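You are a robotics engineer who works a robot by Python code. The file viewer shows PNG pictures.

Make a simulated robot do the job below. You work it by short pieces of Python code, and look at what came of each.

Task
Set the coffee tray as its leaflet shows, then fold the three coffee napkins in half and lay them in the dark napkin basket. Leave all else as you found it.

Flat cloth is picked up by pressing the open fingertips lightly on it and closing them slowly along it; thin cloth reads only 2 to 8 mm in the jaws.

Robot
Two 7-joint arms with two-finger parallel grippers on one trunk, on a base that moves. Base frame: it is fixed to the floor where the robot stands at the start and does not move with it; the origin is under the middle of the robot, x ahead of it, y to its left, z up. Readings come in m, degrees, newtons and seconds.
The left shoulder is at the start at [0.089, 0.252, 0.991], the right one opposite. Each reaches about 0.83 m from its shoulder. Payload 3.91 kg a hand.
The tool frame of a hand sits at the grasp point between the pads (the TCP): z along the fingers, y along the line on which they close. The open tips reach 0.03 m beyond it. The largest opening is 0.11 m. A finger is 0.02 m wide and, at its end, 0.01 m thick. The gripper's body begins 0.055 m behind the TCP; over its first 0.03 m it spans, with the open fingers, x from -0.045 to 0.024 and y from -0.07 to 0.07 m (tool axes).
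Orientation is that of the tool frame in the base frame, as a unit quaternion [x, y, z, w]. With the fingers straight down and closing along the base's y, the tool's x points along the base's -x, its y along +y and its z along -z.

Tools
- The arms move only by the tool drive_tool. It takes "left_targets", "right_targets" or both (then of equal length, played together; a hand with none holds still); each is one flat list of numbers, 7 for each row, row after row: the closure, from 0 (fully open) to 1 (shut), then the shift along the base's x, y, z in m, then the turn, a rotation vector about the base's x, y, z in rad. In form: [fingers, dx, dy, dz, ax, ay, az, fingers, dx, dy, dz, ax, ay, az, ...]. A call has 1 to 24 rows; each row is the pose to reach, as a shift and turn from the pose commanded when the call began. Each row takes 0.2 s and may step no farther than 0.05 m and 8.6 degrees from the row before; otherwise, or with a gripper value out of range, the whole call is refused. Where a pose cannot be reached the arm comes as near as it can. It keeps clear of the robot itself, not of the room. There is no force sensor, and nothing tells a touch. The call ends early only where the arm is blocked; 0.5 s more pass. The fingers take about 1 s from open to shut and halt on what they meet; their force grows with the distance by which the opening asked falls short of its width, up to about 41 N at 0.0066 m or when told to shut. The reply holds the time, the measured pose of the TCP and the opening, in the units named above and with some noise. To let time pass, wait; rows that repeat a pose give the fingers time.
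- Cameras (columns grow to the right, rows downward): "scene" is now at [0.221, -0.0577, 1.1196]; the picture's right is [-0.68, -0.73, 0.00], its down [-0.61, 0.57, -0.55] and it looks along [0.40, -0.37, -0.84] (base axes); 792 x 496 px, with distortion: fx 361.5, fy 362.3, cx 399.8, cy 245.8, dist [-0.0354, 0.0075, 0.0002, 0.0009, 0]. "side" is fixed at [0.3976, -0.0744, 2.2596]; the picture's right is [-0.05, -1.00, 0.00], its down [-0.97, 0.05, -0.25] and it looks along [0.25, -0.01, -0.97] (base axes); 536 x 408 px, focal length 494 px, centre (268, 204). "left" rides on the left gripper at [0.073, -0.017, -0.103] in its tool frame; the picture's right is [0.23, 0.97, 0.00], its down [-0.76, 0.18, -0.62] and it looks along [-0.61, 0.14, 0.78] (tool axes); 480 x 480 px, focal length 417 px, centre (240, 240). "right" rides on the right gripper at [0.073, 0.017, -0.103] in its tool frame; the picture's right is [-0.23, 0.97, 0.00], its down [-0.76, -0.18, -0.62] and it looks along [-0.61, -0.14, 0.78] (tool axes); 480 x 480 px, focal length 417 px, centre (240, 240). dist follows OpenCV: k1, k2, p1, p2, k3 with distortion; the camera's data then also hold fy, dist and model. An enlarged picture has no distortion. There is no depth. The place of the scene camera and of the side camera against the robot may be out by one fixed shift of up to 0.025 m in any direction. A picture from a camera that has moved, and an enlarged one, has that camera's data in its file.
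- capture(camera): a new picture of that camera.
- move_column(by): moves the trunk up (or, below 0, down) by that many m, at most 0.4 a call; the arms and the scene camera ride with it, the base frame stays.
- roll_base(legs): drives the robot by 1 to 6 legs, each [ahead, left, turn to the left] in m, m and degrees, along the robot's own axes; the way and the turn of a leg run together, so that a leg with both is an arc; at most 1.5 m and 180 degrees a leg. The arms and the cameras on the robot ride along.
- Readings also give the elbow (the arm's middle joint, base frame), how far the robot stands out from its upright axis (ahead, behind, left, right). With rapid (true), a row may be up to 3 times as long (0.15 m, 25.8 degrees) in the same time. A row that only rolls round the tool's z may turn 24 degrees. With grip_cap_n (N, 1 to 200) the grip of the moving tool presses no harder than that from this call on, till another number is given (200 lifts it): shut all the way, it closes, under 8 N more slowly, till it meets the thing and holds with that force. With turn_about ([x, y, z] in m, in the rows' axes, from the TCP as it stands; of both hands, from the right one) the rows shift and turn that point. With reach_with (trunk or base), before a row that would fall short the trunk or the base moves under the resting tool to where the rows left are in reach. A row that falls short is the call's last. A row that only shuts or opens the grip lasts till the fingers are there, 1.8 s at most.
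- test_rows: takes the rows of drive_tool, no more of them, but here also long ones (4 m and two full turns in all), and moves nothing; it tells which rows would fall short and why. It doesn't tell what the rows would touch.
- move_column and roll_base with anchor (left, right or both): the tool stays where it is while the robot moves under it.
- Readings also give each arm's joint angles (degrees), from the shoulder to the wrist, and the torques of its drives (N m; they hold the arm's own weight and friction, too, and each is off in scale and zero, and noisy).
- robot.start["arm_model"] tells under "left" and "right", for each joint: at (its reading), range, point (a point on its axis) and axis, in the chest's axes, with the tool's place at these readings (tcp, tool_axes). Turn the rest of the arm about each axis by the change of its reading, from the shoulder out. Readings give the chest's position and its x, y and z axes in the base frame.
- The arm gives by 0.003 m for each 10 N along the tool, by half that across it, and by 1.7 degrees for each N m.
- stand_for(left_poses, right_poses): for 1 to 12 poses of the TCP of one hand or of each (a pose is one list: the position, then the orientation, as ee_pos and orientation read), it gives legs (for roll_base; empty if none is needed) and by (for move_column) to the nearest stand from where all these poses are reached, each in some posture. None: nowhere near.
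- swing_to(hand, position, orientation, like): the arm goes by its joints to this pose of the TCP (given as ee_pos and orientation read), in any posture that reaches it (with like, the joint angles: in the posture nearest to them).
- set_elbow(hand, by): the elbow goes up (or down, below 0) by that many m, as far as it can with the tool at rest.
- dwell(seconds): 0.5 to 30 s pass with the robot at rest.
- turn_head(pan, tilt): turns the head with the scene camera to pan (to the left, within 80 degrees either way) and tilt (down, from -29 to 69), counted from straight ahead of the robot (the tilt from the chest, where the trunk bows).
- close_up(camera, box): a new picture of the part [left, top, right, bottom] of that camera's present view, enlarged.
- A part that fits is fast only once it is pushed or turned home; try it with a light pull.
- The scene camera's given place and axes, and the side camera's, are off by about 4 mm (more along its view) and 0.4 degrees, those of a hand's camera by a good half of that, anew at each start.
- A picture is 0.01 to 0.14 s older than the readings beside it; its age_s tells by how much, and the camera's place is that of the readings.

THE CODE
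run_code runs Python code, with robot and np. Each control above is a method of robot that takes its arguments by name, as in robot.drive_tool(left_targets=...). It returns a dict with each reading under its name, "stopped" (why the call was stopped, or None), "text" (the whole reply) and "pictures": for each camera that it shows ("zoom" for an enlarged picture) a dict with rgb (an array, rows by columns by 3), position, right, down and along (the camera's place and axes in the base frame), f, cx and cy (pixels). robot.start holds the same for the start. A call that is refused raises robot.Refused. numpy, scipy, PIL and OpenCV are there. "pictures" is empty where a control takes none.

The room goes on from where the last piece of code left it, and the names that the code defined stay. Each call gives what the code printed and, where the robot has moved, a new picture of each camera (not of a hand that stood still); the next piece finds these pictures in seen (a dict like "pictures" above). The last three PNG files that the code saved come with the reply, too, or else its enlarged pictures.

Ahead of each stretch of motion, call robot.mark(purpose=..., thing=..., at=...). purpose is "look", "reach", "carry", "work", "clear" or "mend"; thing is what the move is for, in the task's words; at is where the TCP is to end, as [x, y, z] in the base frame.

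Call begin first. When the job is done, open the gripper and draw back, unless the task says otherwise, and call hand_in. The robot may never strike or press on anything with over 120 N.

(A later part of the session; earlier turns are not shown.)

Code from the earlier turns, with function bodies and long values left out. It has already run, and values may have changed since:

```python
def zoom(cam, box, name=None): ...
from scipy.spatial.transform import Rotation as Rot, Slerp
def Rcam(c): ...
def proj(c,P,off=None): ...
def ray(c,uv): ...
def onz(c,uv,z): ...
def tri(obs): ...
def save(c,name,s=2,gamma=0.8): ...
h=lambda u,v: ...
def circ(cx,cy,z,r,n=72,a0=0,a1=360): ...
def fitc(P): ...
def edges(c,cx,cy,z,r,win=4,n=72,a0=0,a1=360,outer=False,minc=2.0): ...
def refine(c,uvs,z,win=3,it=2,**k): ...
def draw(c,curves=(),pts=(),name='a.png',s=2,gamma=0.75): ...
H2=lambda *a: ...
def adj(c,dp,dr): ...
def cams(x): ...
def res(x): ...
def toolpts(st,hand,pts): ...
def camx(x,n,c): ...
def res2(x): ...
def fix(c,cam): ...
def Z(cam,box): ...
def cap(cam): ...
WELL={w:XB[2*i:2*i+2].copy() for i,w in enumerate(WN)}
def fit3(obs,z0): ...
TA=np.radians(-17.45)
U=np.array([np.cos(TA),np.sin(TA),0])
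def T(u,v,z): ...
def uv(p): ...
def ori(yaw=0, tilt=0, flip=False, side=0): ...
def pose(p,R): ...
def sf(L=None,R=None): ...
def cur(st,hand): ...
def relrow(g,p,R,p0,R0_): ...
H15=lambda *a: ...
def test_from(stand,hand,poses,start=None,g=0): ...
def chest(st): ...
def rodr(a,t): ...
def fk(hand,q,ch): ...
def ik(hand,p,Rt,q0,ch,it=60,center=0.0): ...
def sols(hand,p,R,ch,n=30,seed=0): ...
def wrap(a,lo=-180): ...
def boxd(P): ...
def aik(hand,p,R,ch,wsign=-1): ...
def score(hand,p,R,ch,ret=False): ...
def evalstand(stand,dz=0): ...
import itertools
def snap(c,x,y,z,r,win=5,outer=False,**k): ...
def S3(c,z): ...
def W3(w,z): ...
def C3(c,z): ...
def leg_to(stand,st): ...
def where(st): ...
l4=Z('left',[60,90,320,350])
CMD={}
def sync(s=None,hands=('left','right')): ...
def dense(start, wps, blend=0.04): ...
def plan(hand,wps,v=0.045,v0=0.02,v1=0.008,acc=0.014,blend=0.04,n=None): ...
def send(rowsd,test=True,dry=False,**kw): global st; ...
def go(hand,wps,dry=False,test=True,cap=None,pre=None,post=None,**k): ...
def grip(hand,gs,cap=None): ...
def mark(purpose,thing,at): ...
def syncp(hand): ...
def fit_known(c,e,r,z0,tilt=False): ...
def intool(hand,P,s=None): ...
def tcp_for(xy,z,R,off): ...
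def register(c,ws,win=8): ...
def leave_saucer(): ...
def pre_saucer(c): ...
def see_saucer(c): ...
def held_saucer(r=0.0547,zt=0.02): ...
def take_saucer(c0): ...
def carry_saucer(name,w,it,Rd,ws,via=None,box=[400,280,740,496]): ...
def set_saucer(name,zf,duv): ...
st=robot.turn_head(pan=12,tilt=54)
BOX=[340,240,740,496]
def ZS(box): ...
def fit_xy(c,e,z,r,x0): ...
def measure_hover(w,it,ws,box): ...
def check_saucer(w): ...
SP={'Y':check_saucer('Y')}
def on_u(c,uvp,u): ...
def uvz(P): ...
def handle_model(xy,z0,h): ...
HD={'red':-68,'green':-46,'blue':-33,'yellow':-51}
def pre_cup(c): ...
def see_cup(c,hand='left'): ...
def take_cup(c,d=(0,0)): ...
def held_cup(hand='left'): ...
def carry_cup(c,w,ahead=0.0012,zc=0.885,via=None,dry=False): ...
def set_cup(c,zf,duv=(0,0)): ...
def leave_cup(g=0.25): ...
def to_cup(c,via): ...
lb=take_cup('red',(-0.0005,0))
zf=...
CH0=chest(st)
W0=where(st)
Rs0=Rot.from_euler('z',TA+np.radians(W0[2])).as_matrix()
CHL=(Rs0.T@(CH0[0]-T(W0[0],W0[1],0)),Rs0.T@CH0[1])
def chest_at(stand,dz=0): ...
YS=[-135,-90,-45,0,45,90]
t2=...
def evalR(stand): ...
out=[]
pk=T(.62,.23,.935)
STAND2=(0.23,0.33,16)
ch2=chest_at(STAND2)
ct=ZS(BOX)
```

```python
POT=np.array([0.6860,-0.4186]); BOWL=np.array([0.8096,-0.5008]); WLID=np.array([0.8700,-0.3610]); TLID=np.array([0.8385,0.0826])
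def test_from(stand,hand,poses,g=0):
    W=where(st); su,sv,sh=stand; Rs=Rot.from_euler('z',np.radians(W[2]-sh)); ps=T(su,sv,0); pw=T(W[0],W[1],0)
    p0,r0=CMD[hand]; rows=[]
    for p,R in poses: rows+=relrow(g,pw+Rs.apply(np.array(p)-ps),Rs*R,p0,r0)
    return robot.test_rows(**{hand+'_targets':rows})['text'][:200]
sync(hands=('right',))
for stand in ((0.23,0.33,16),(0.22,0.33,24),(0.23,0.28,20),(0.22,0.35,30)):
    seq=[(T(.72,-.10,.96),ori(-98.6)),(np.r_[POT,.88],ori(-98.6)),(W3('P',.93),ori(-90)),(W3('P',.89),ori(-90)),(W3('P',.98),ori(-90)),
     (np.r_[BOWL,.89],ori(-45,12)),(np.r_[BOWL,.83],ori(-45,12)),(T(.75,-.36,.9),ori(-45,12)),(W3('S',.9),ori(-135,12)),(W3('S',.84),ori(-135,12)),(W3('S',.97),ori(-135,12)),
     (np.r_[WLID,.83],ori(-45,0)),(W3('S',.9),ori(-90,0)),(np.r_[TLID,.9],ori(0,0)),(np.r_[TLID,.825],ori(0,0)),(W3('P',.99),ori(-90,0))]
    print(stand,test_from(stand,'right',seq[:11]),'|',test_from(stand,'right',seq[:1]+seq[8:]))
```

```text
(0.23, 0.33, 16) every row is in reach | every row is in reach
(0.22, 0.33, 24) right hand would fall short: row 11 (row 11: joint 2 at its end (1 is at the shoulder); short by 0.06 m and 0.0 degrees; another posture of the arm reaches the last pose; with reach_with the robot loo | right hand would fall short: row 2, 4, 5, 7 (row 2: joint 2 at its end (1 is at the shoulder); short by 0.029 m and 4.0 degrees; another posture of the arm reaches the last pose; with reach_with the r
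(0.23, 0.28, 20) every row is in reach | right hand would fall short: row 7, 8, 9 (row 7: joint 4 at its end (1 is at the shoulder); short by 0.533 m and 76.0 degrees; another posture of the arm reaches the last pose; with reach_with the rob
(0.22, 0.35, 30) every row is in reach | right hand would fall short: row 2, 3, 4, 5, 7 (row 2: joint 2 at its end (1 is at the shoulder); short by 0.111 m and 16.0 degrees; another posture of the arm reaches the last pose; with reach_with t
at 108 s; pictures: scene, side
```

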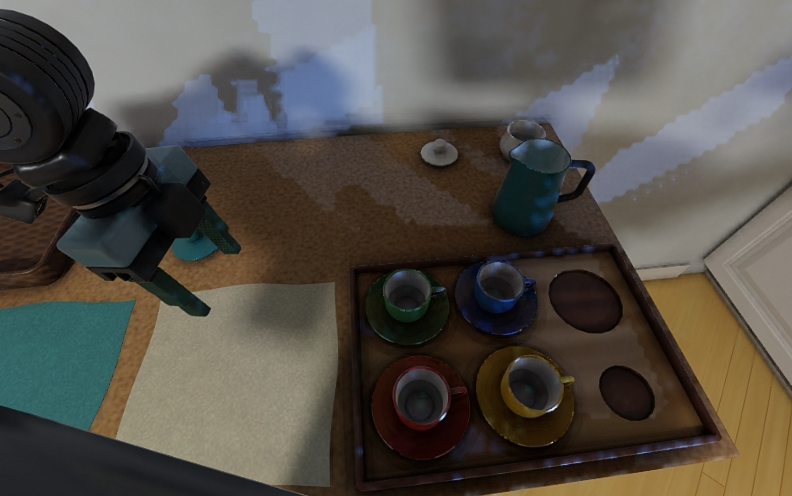

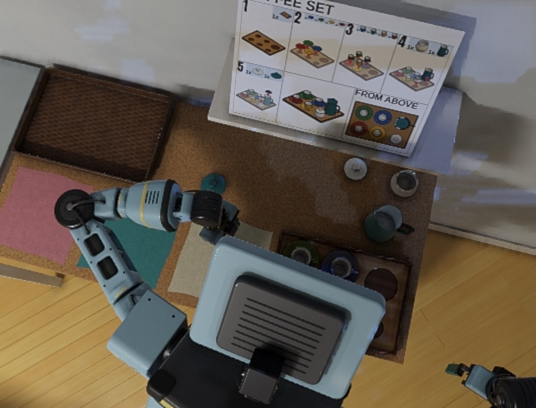

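```python
mark('reach','coffee pot',np.r_[POT,0.88])
leg=leg_to(STAND2,st); print(leg)
st=robot.roll_base(legs=[leg]); print(st['stopped'],where(st))
st=robot.turn_head(pan=-62,tilt=42); sync(); print(st['text'])
```

```text
[0.030036651945713207, 0.24275580927717286, 34.550000000000004]
None [ 0.23    0.3273 15.95  ]
time_s: 112.3
left_ee_pos: [0.6833, 0.5004, 0.9344]
left_orientation: [0.69, 0.716, -0.073, 0.075]
left_gripper_width: 0.0609
left_joint angles: [106.4, 73.6, -72.4, 136.8, 96.3, -85.2, -23.6]
left_joint torques: [11.46, 1.97, 8.43, -0.22, 0.32, 0.05, -0.24]
left_elbow: [0.5239, 0.8001, 1.0883]
right_ee_pos: [0.6574, -0.1649, 1.1457]
right_orientation: [0.014, 1.0, -0.001, -0.002]
right_gripper_width: 0.1099
right_joint angles: [27.4, 112.0, 31.5, 115.5, -56.4, 104.5, -143.5]
right_joint torques: [6.71, 11.44, 6.92, -2.97, 0.06, -0.09, -0.18]
right_elbow: [0.402, -0.3134, 1.2445]
trunk travel left (down, up): [-0.37, 0.144]
robot x, y, heading: [0.3177, 0.2436, -1.5]
stands out: [0.416, 0.301, 0.632, 0.633]
chest position: [0.37, 0.2431, 1.1154]
chest axes: [[0.8714, -0.0228, -0.4901], [0.0262, 0.9997, 0.0], [0.4899, -0.0128, 0.8717]]
head pan, tilt: [-62.0, 41.9]
at 112 s; pictures: scene, right, left, side
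```

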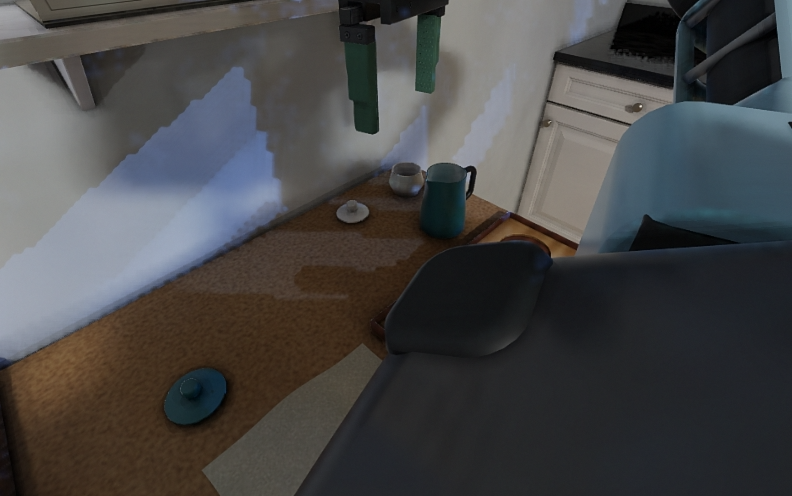

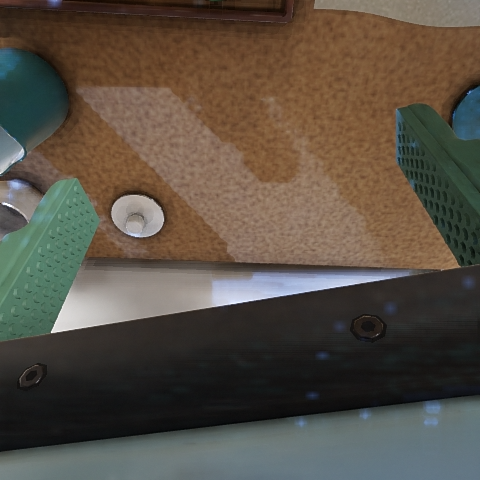

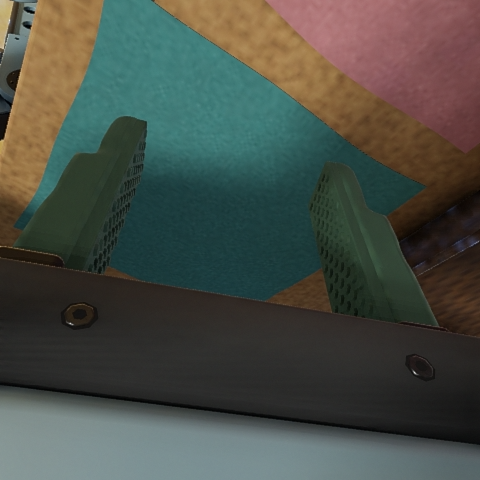

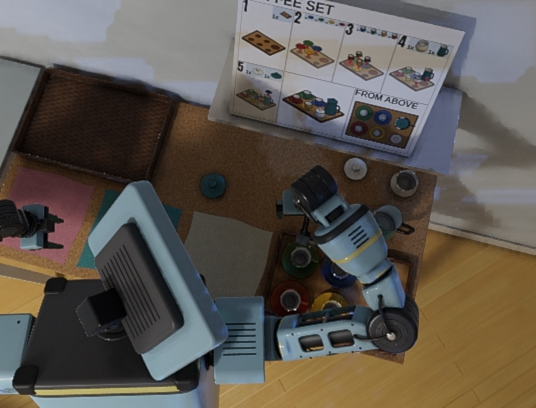

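```python
rz=Z('right',[60,140,220,300]); xx,e=snap(rz,*WLID,0.7874,0.0352,win=10); print('white lid',xx,uv(xx[:2]-WLID))
sz=Z('side',[360,195,430,255]); draw(sz,[circ(*POT,0.9052,0.0377),circ(*POT,0.781,0.047)],name='a.png',s=1.5)
draw(l4,[circ(*POT,0.9052,0.0377),circ(*POT,0.782,0.047),circ(*BOWL,0.838,0.0339),circ(*BOWL,0.808,0.044)],name='b.png')
Rpot=ori(-98.6); fdir=np.array([np.cos(TA+np.radians(-98.6)),np.sin(TA+np.radians(-98.6)),0])
gp=np.r_[POT,0.88]; pre=gp-0.095*fdir+[0,0,0.02]-0.01*U
go('right',[(T(.68,-.05,.95),ori(-75),0,0.07),(pre,Rpot,0)],v=0.044,v1=0.01)
```

```text
white lid [ 0.869  -0.3596  0.0352] [-0.0013  0.001 ]
right 17 rows t 116.1 uvz [ 0.7854 -0.1035  0.8994] err mm [ 0.  -4.  -0.6] deg 0.4 w 0.1099 q [-4, 93, 28, 97, -88, 85, -57] elbow [ 0.49 -0.2   1.12]
at 116 s; pictures: scene, right, side, a.png, b.png
```

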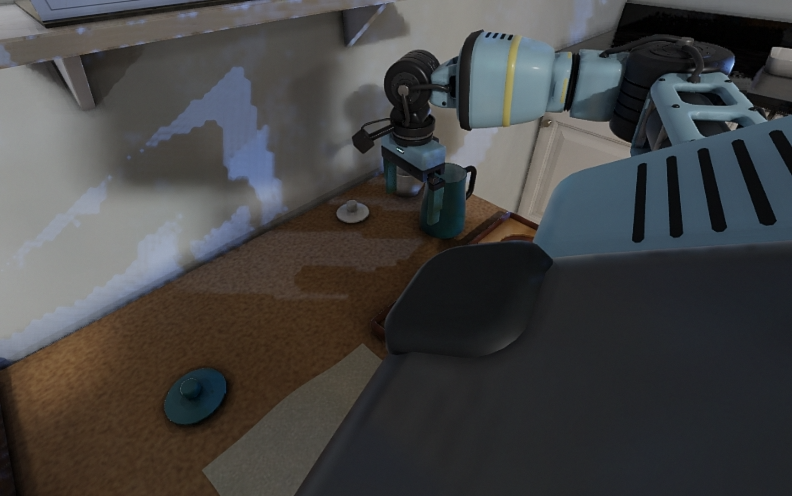

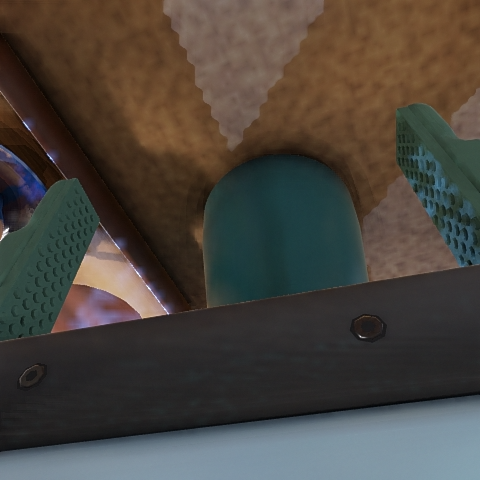

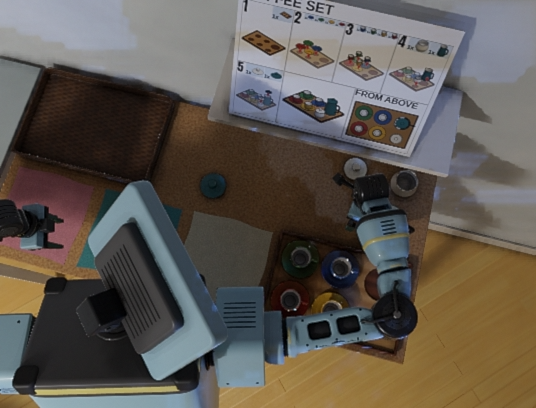

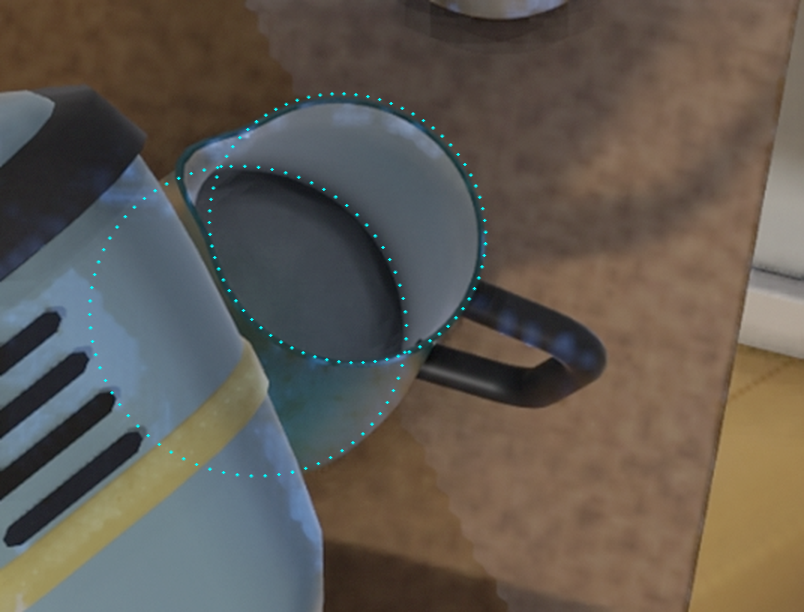

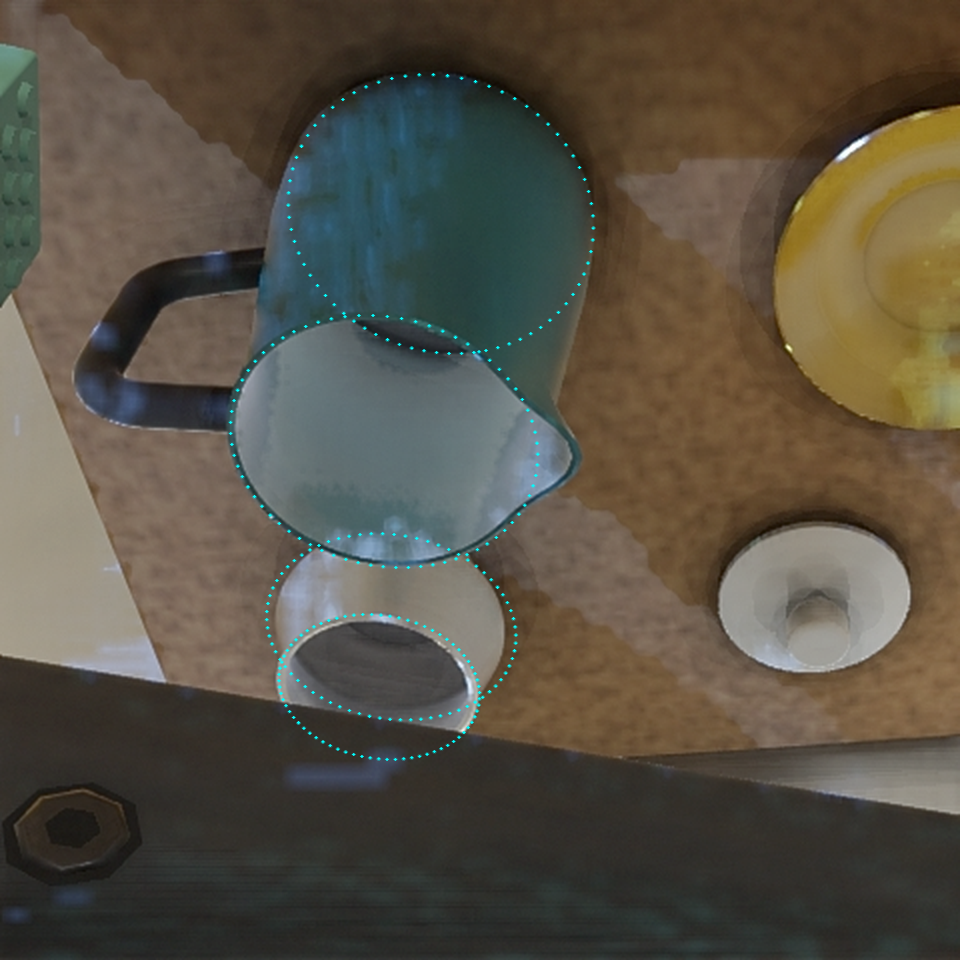

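```python
rz=Z('right',[170,110,410,350])
a0=np.degrees(TA)+81.4
e=edges(rz,*POT,0.783,0.047,win=14,n=60,a0=a0-55,a1=a0+55); a,n=fit_xy(rz,e,0.783,0.047,POT); print(a,n,uv(a-POT))
draw(rz,[circ(*a,0.783,0.047),circ(*a,0.83,0.0434)],[e],name='a.png')
cb=Z('scene',[330,30,530,250]); save(cb,'b.png',s=1.5)
```

```text
[ 0.6839 -0.4165] 53 [-0.0026  0.0014]
at 116 s; pictures: a.png, b.png
```

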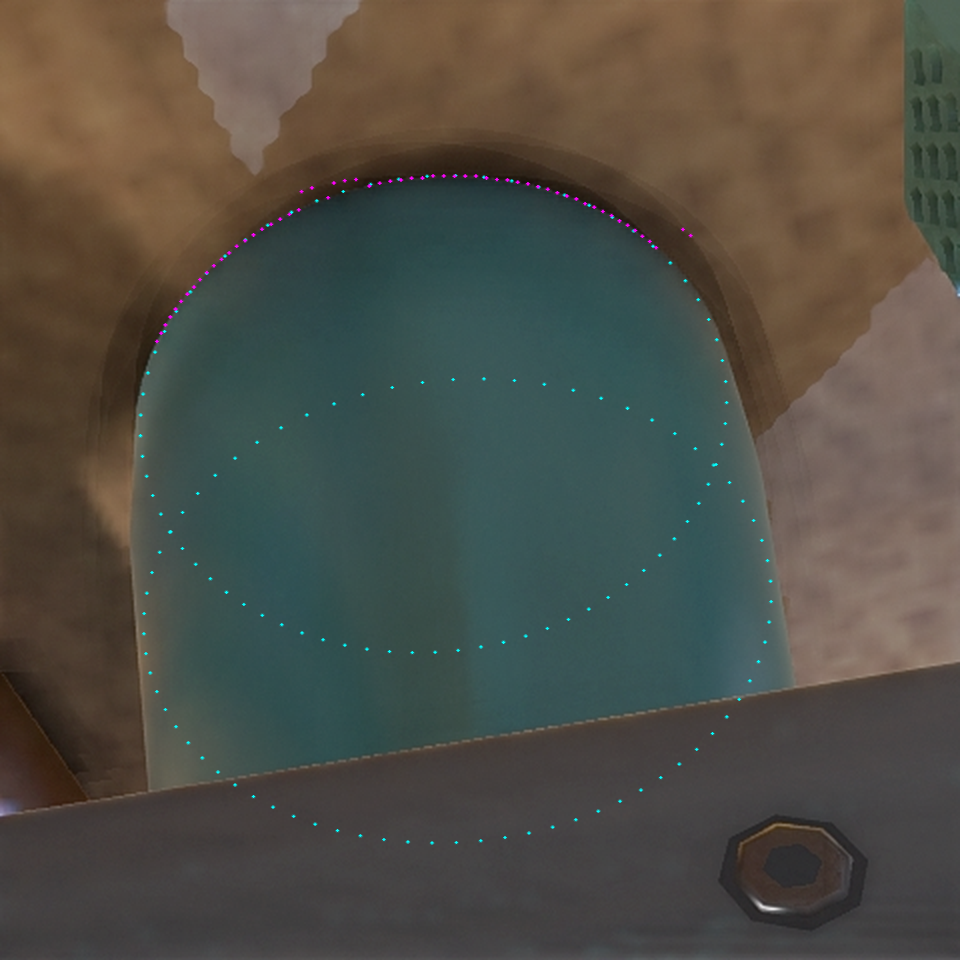

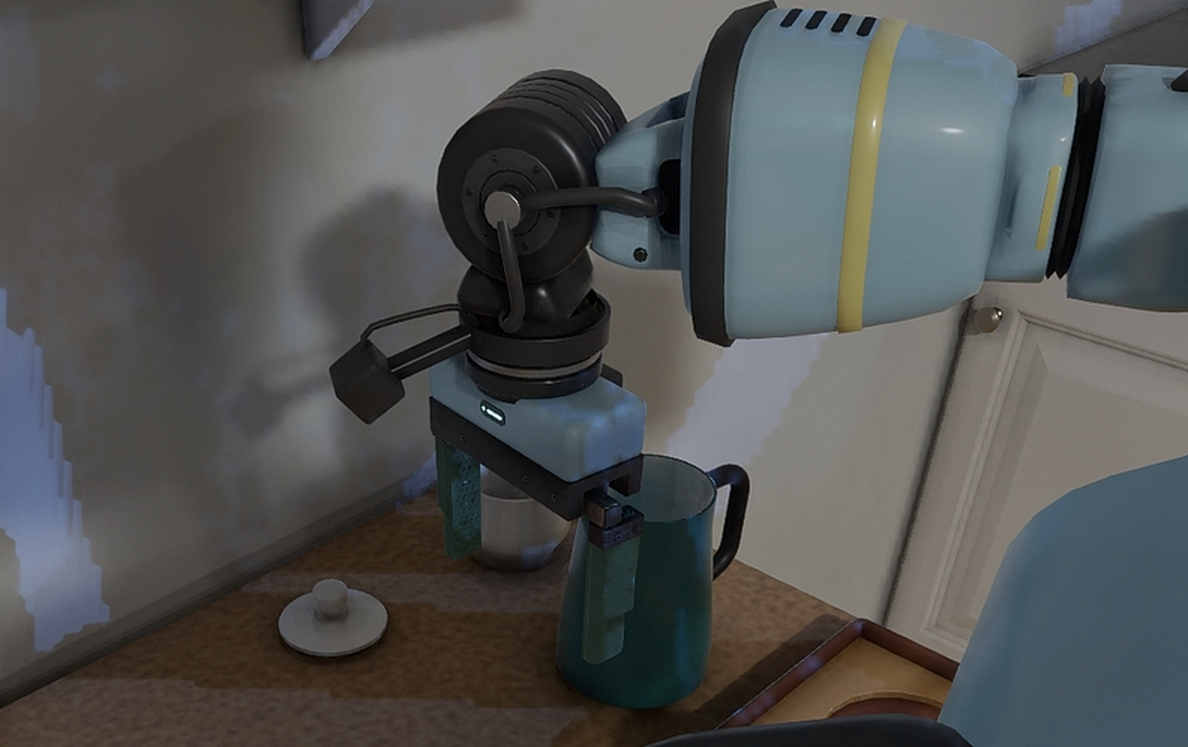

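```python
gp=np.r_[POT,0.885]+T(-0.0027,0.003,0)
go('right',[(gp-0.06*fdir+[0,0,0.008],Rpot,0,0.02),(gp,Rpot,0)],v=0.025,v0=0.012,v1=0.005,acc=0.005,post=[0.45],cap=35)
rz=Z('right',[0,0,480,480]); p,R=cur(st,'right')
draw(rz,[circ(p[0],p[1],0.783,0.047),circ(p[0],p[1],0.9052,0.0372)],name='a.png')
cb=Z('scene',[380,120,520,250]); draw(cb,[circ(p[0],p[1],0.783,0.047),circ(*POT,0.9052,0.0372)],name='b.png',s=1.5)
```

```text
right 7 rows t 118.9 uvz [ 0.7782 -0.1916  0.8853] err mm [ 0.6 -1.2  0.3] deg 0.2 w 0.0836 q [-1, 84, 31, 86, -95, 90, -72] elbow [ 0.47 -0.21  1.08]
at 119 s; pictures: scene, right, side, a.png, b.png
```

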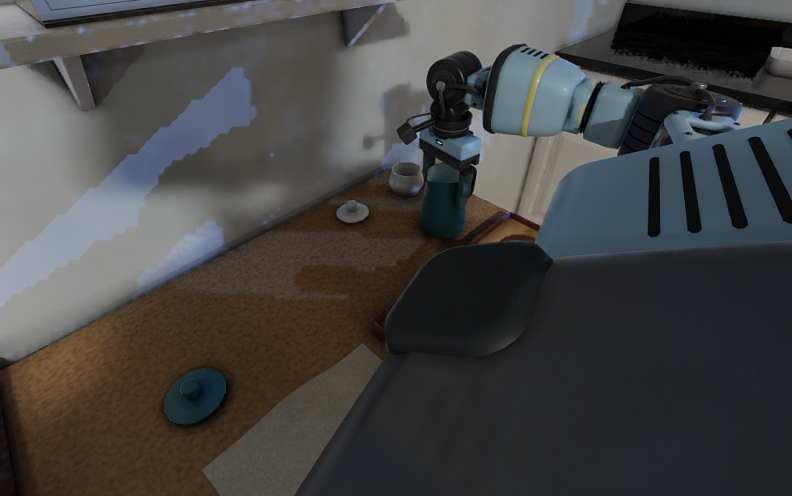

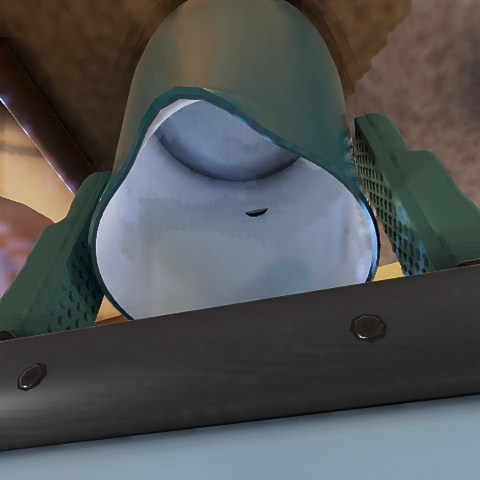

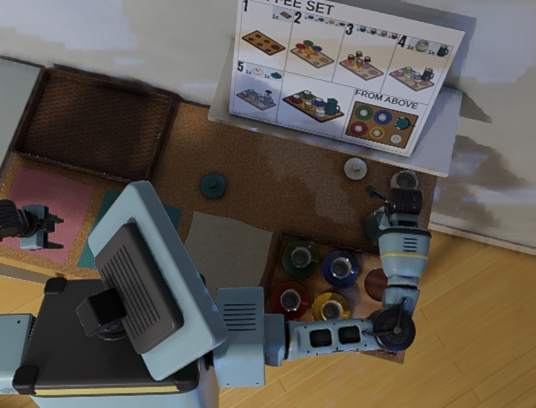

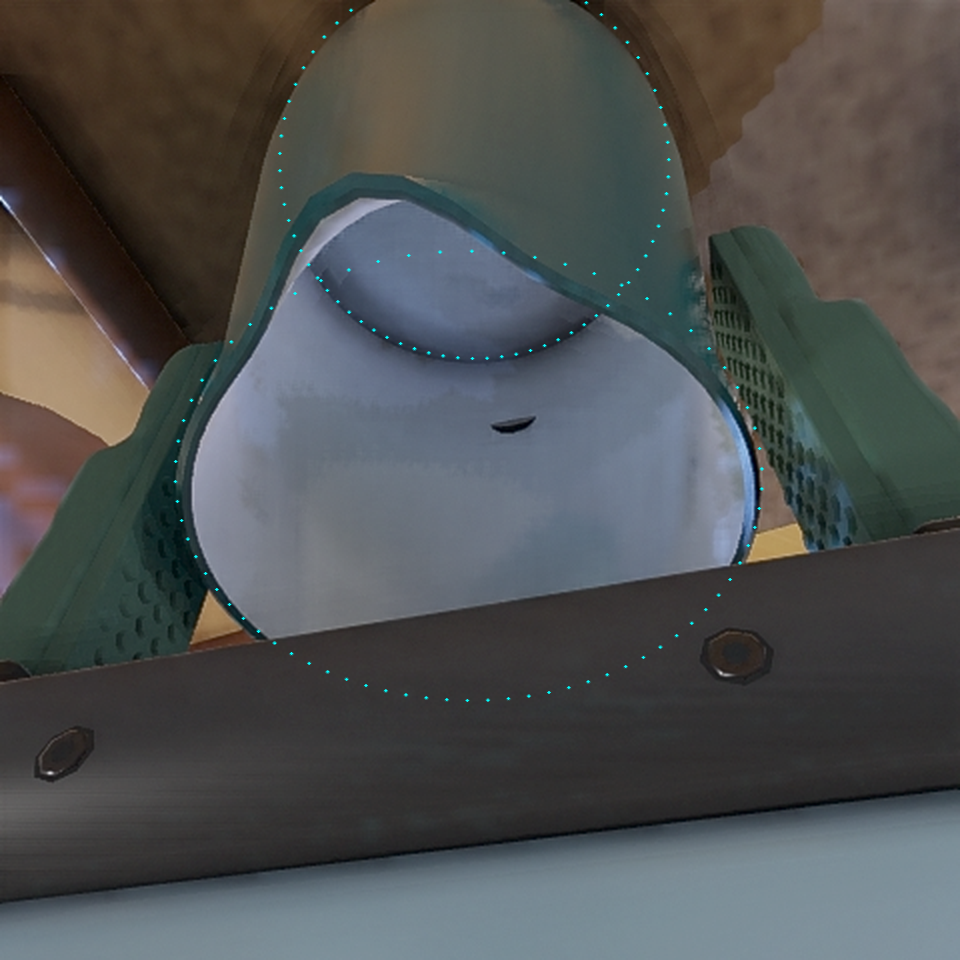

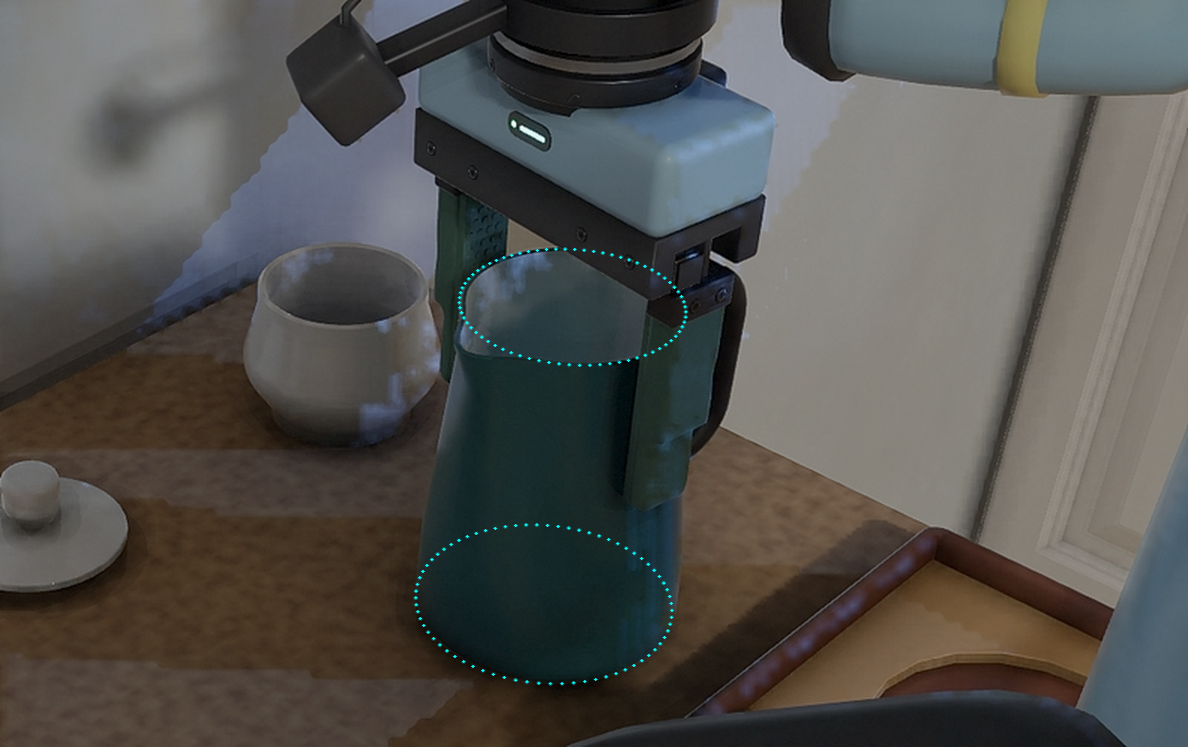

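```python
ref_pot=rz; p=CMD['right'][0]; Rq=ori(-90)
OFFR=T(-0.002,0.002,0)
hov=W3('P',0.906)+OFFR; mark('carry','coffee pot',W3('P',0.895))
go('right',[(p+T(-0.008,0,0.043),Rpot,0.45,0.02),(hov+T(0.004,0,0.022),Rq,0.45,0.018),(hov,Rq,0.45)],v=0.03,v0=0.006,v1=0.004,acc=0.006)
rz=Z('right',[0,0,480,480]); p,R=cur(st,'right')
draw(rz,[circ(*SP['B'],0.8098,0.0547),circ(*SP['B'],0.8495,0.0295),circ(*WELL['P'],0.7938,0.0495),circ(*WELL['S'],0.7938,0.0316),circ(p[0],p[1],p[2]+0.02,0.0372)],name='a.png')
sz=Z('side',[335,245,425,345]); draw(sz,[circ(*WELL['P'],0.7938,0.0495)],name='b.png',s=1.5)
cb=Z('scene',[440,150,600,270]); draw(cb,[circ(*WELL['P'],0.7938,0.0495)],name='c.png',s=1.5)
```

```text
right 11 rows t 121.5 uvz [ 0.6053 -0.2291  0.9072] err mm [-0.2 -2.2  1.2] deg 0.3 w 0.0836 q [-37, 55, 79, 112, -100, 103, -87] elbow [ 0.3  -0.22  1.03]
at 122 s; pictures: scene, right, side, a.png, b.png, c.png
```

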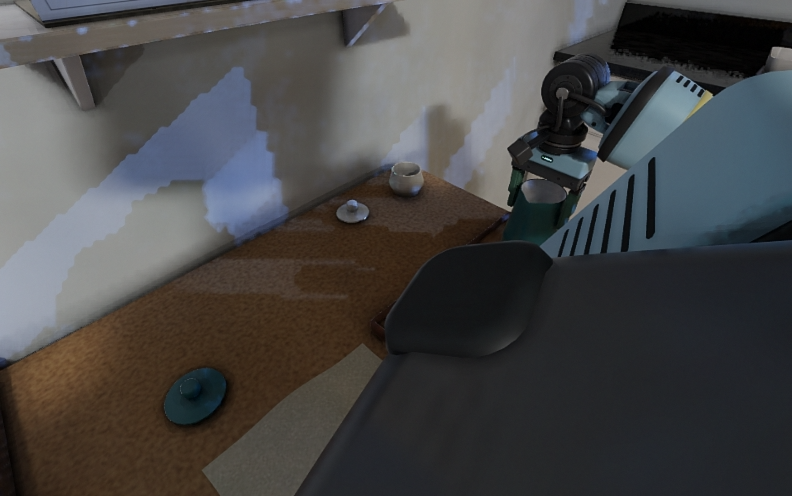

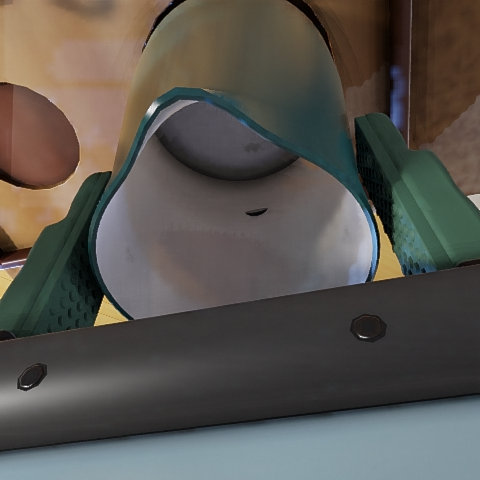

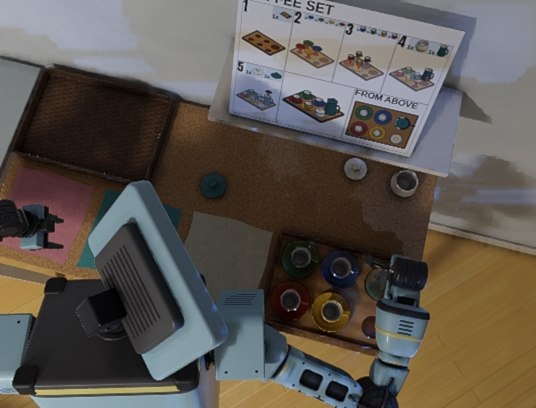

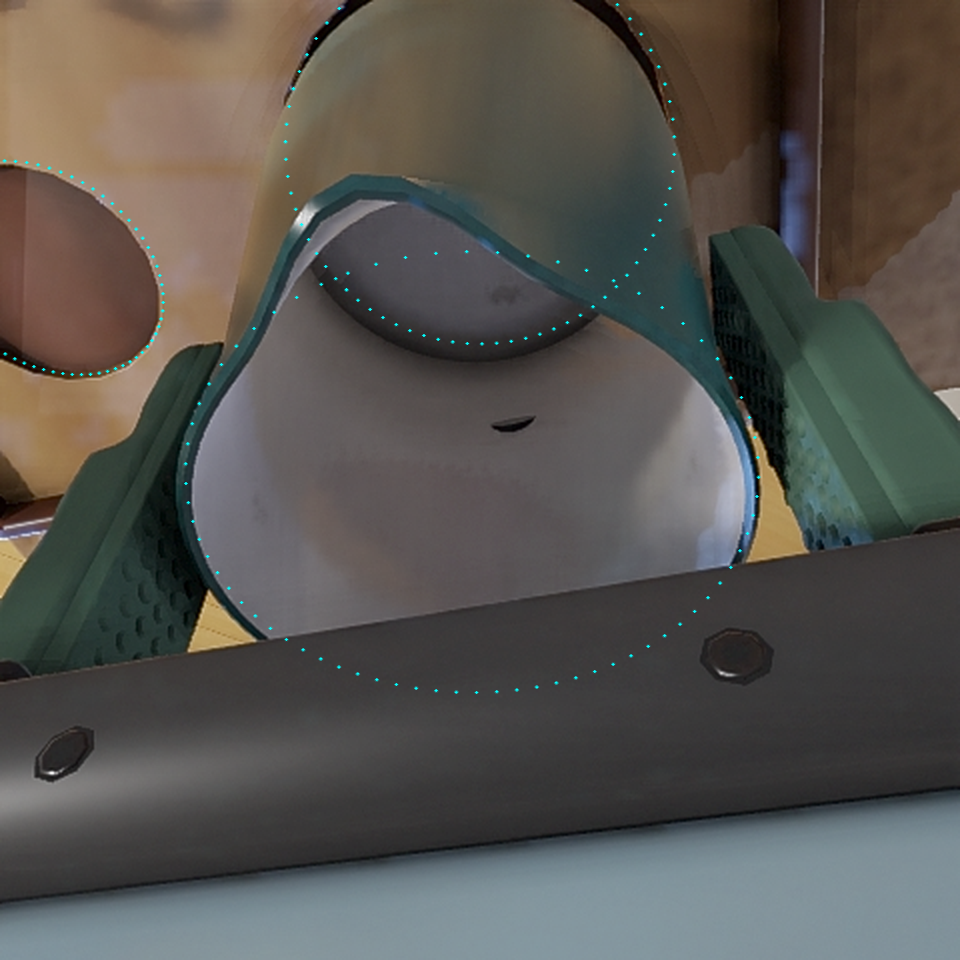

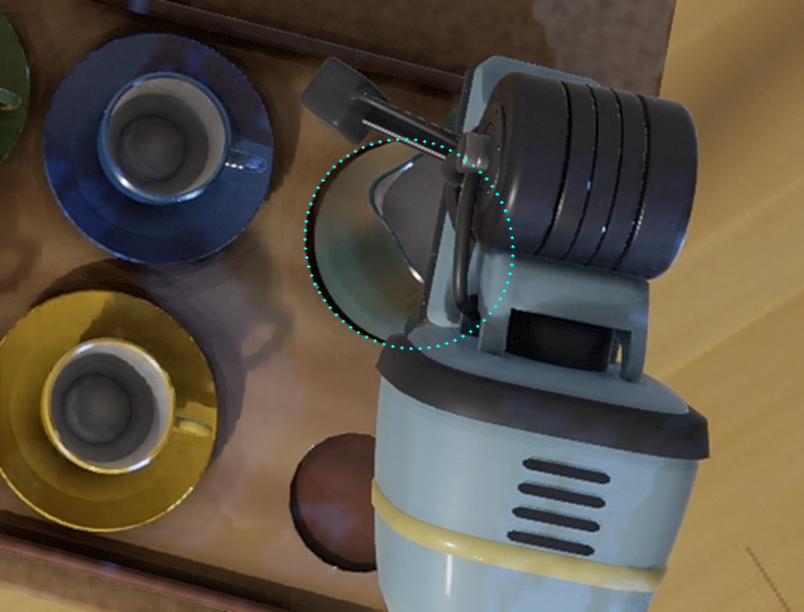

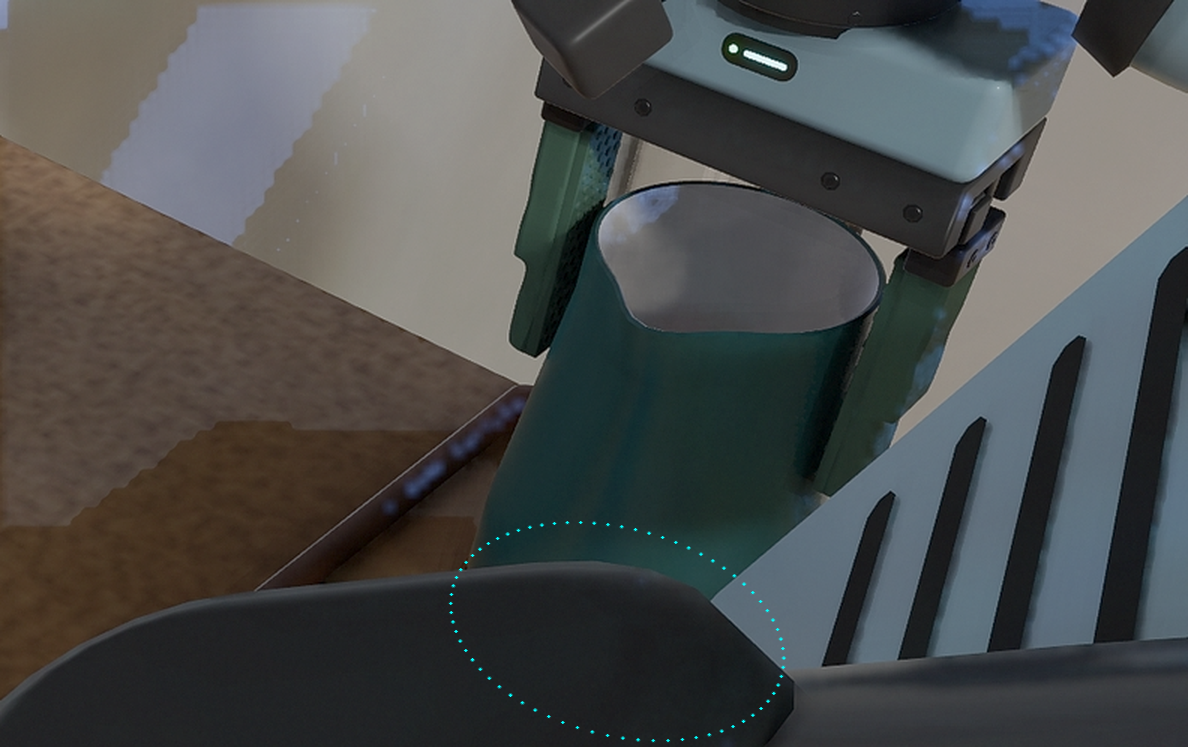

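```python
r1=Z('right',[120,0,370,120]); p,R=cur(st,'right'); zb=p[2]-0.8853+0.783
a0=np.degrees(TA)+90
xs,e=snap(rz,*WELL['S'],0.7938,0.0316,win=5,a0=a0-190,a1=a0+30); print('S',xs,uv(xs[:2]-WELL['S']))
draw(r1,[circ(*WELL['P'],0.7938,0.0495,n=120),circ(p[0],p[1],zb,0.047,n=60)],name='a.png',s=2.5)
s1=Z('side',[358,262,398,304]); draw(s1,[circ(*WELL['P'],0.7938,0.0495,n=120),circ(p[0],p[1],zb,0.047,n=60)],name='b.png',s=2)
print(uv(p[:2]-WELL['P']))
```

```text
S [ 0.3901 -0.3634  0.0318] [-0.0019 -0.0009]
[-0.0015 -0.0002]
at 122 s; pictures: a.png, b.png
```

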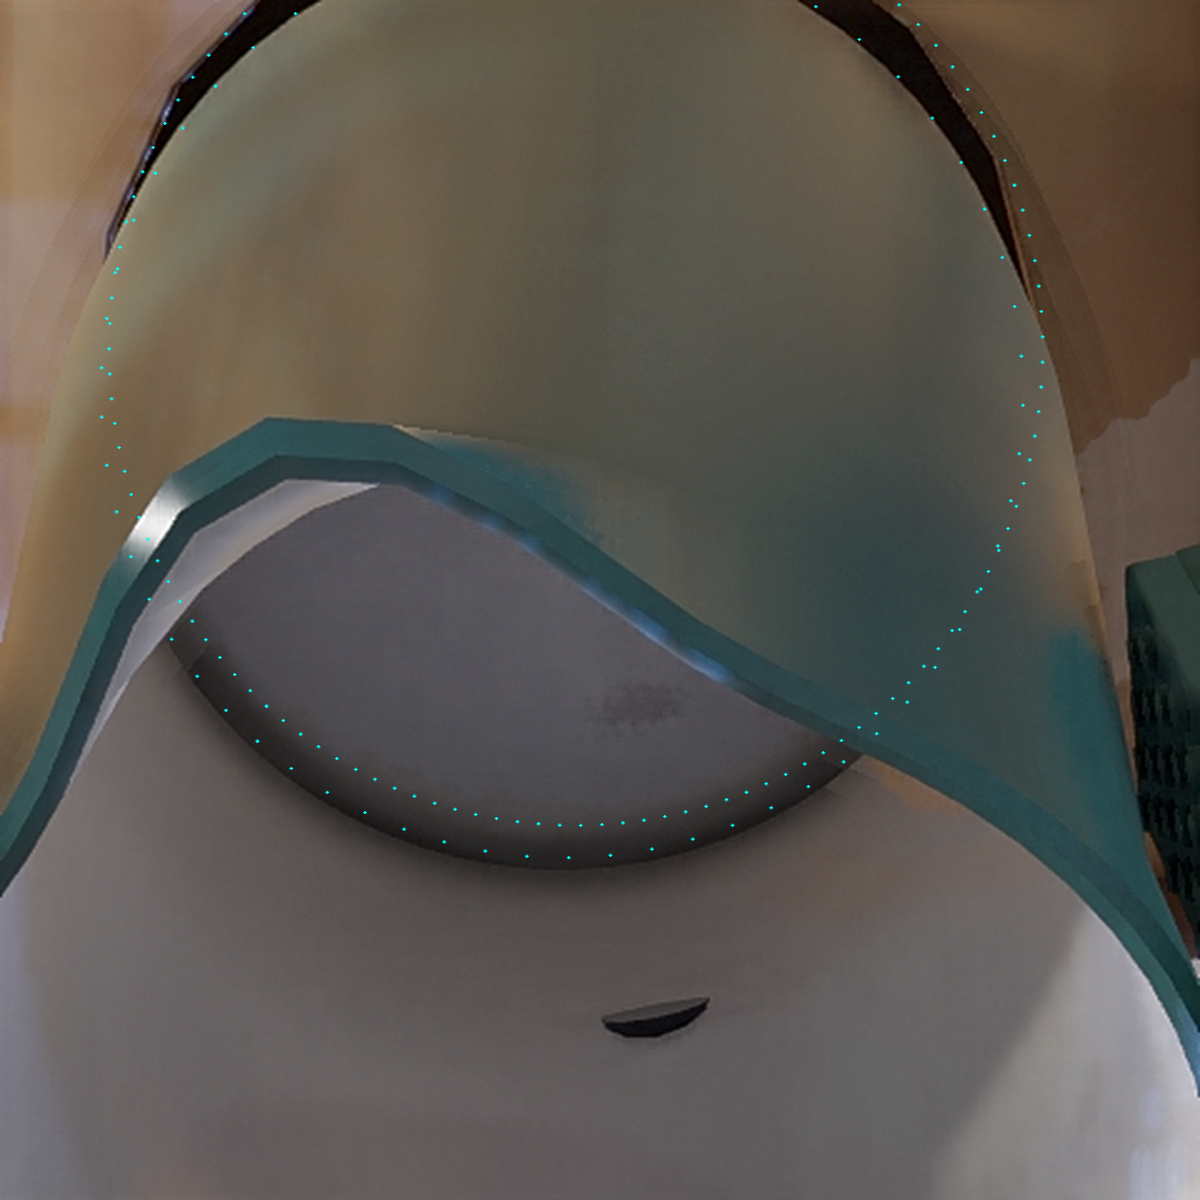

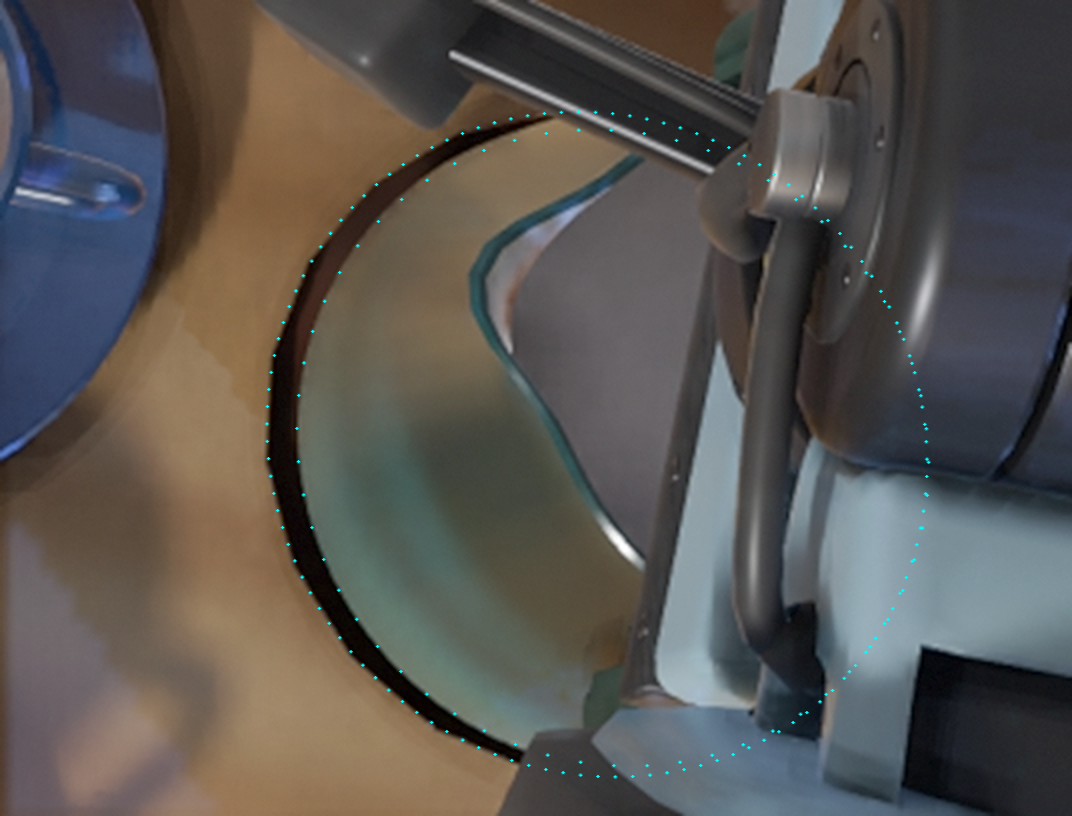

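```python
p=CMD['right'][0]+T(0.0004,0,0); p[2]=0.893
go('right',[(p,Rq,0.45)],v=0.006,v0=0.005,v1=0.0015,acc=0.002,post=[0.45])
a=Z('right',[0,0,480,480]); tq=st['right_joint torques']
mark('clear','coffee pot',p+[0,0,0.07]); grip('right',[0])
b=Z('right',[0,0,480,480]); save(np.hstack([a['rgb'],b['rgb']]),'a.png',s=1.5)
s1=Z('side',[358,262,398,304]); draw(s1,[circ(*WELL['P'],0.7938,0.0495,n=60),circ(*WELL['P'],0.9145,0.0372,n=60)],name='b.png',s=2)
```

```text
right 5 rows t 122.8 uvz [ 0.6038 -0.2269  0.8942] err mm [-1.3  0.5  1.2] deg 0.3 w 0.0836 q [-41, 55, 78, 112, -99, 98, -86] elbow [ 0.3  -0.21  1.04]
right 1 rows t 123.6 uvz [ 0.604  -0.2269  0.8943] err mm [-1.1  0.4  1.3] deg 0.3 w 0.1096 q [-41, 55, 78, 112, -99, 98, -86] elbow [ 0.3  -0.21  1.04]
at 124 s; pictures: scene, right, side, a.png, b.png
```

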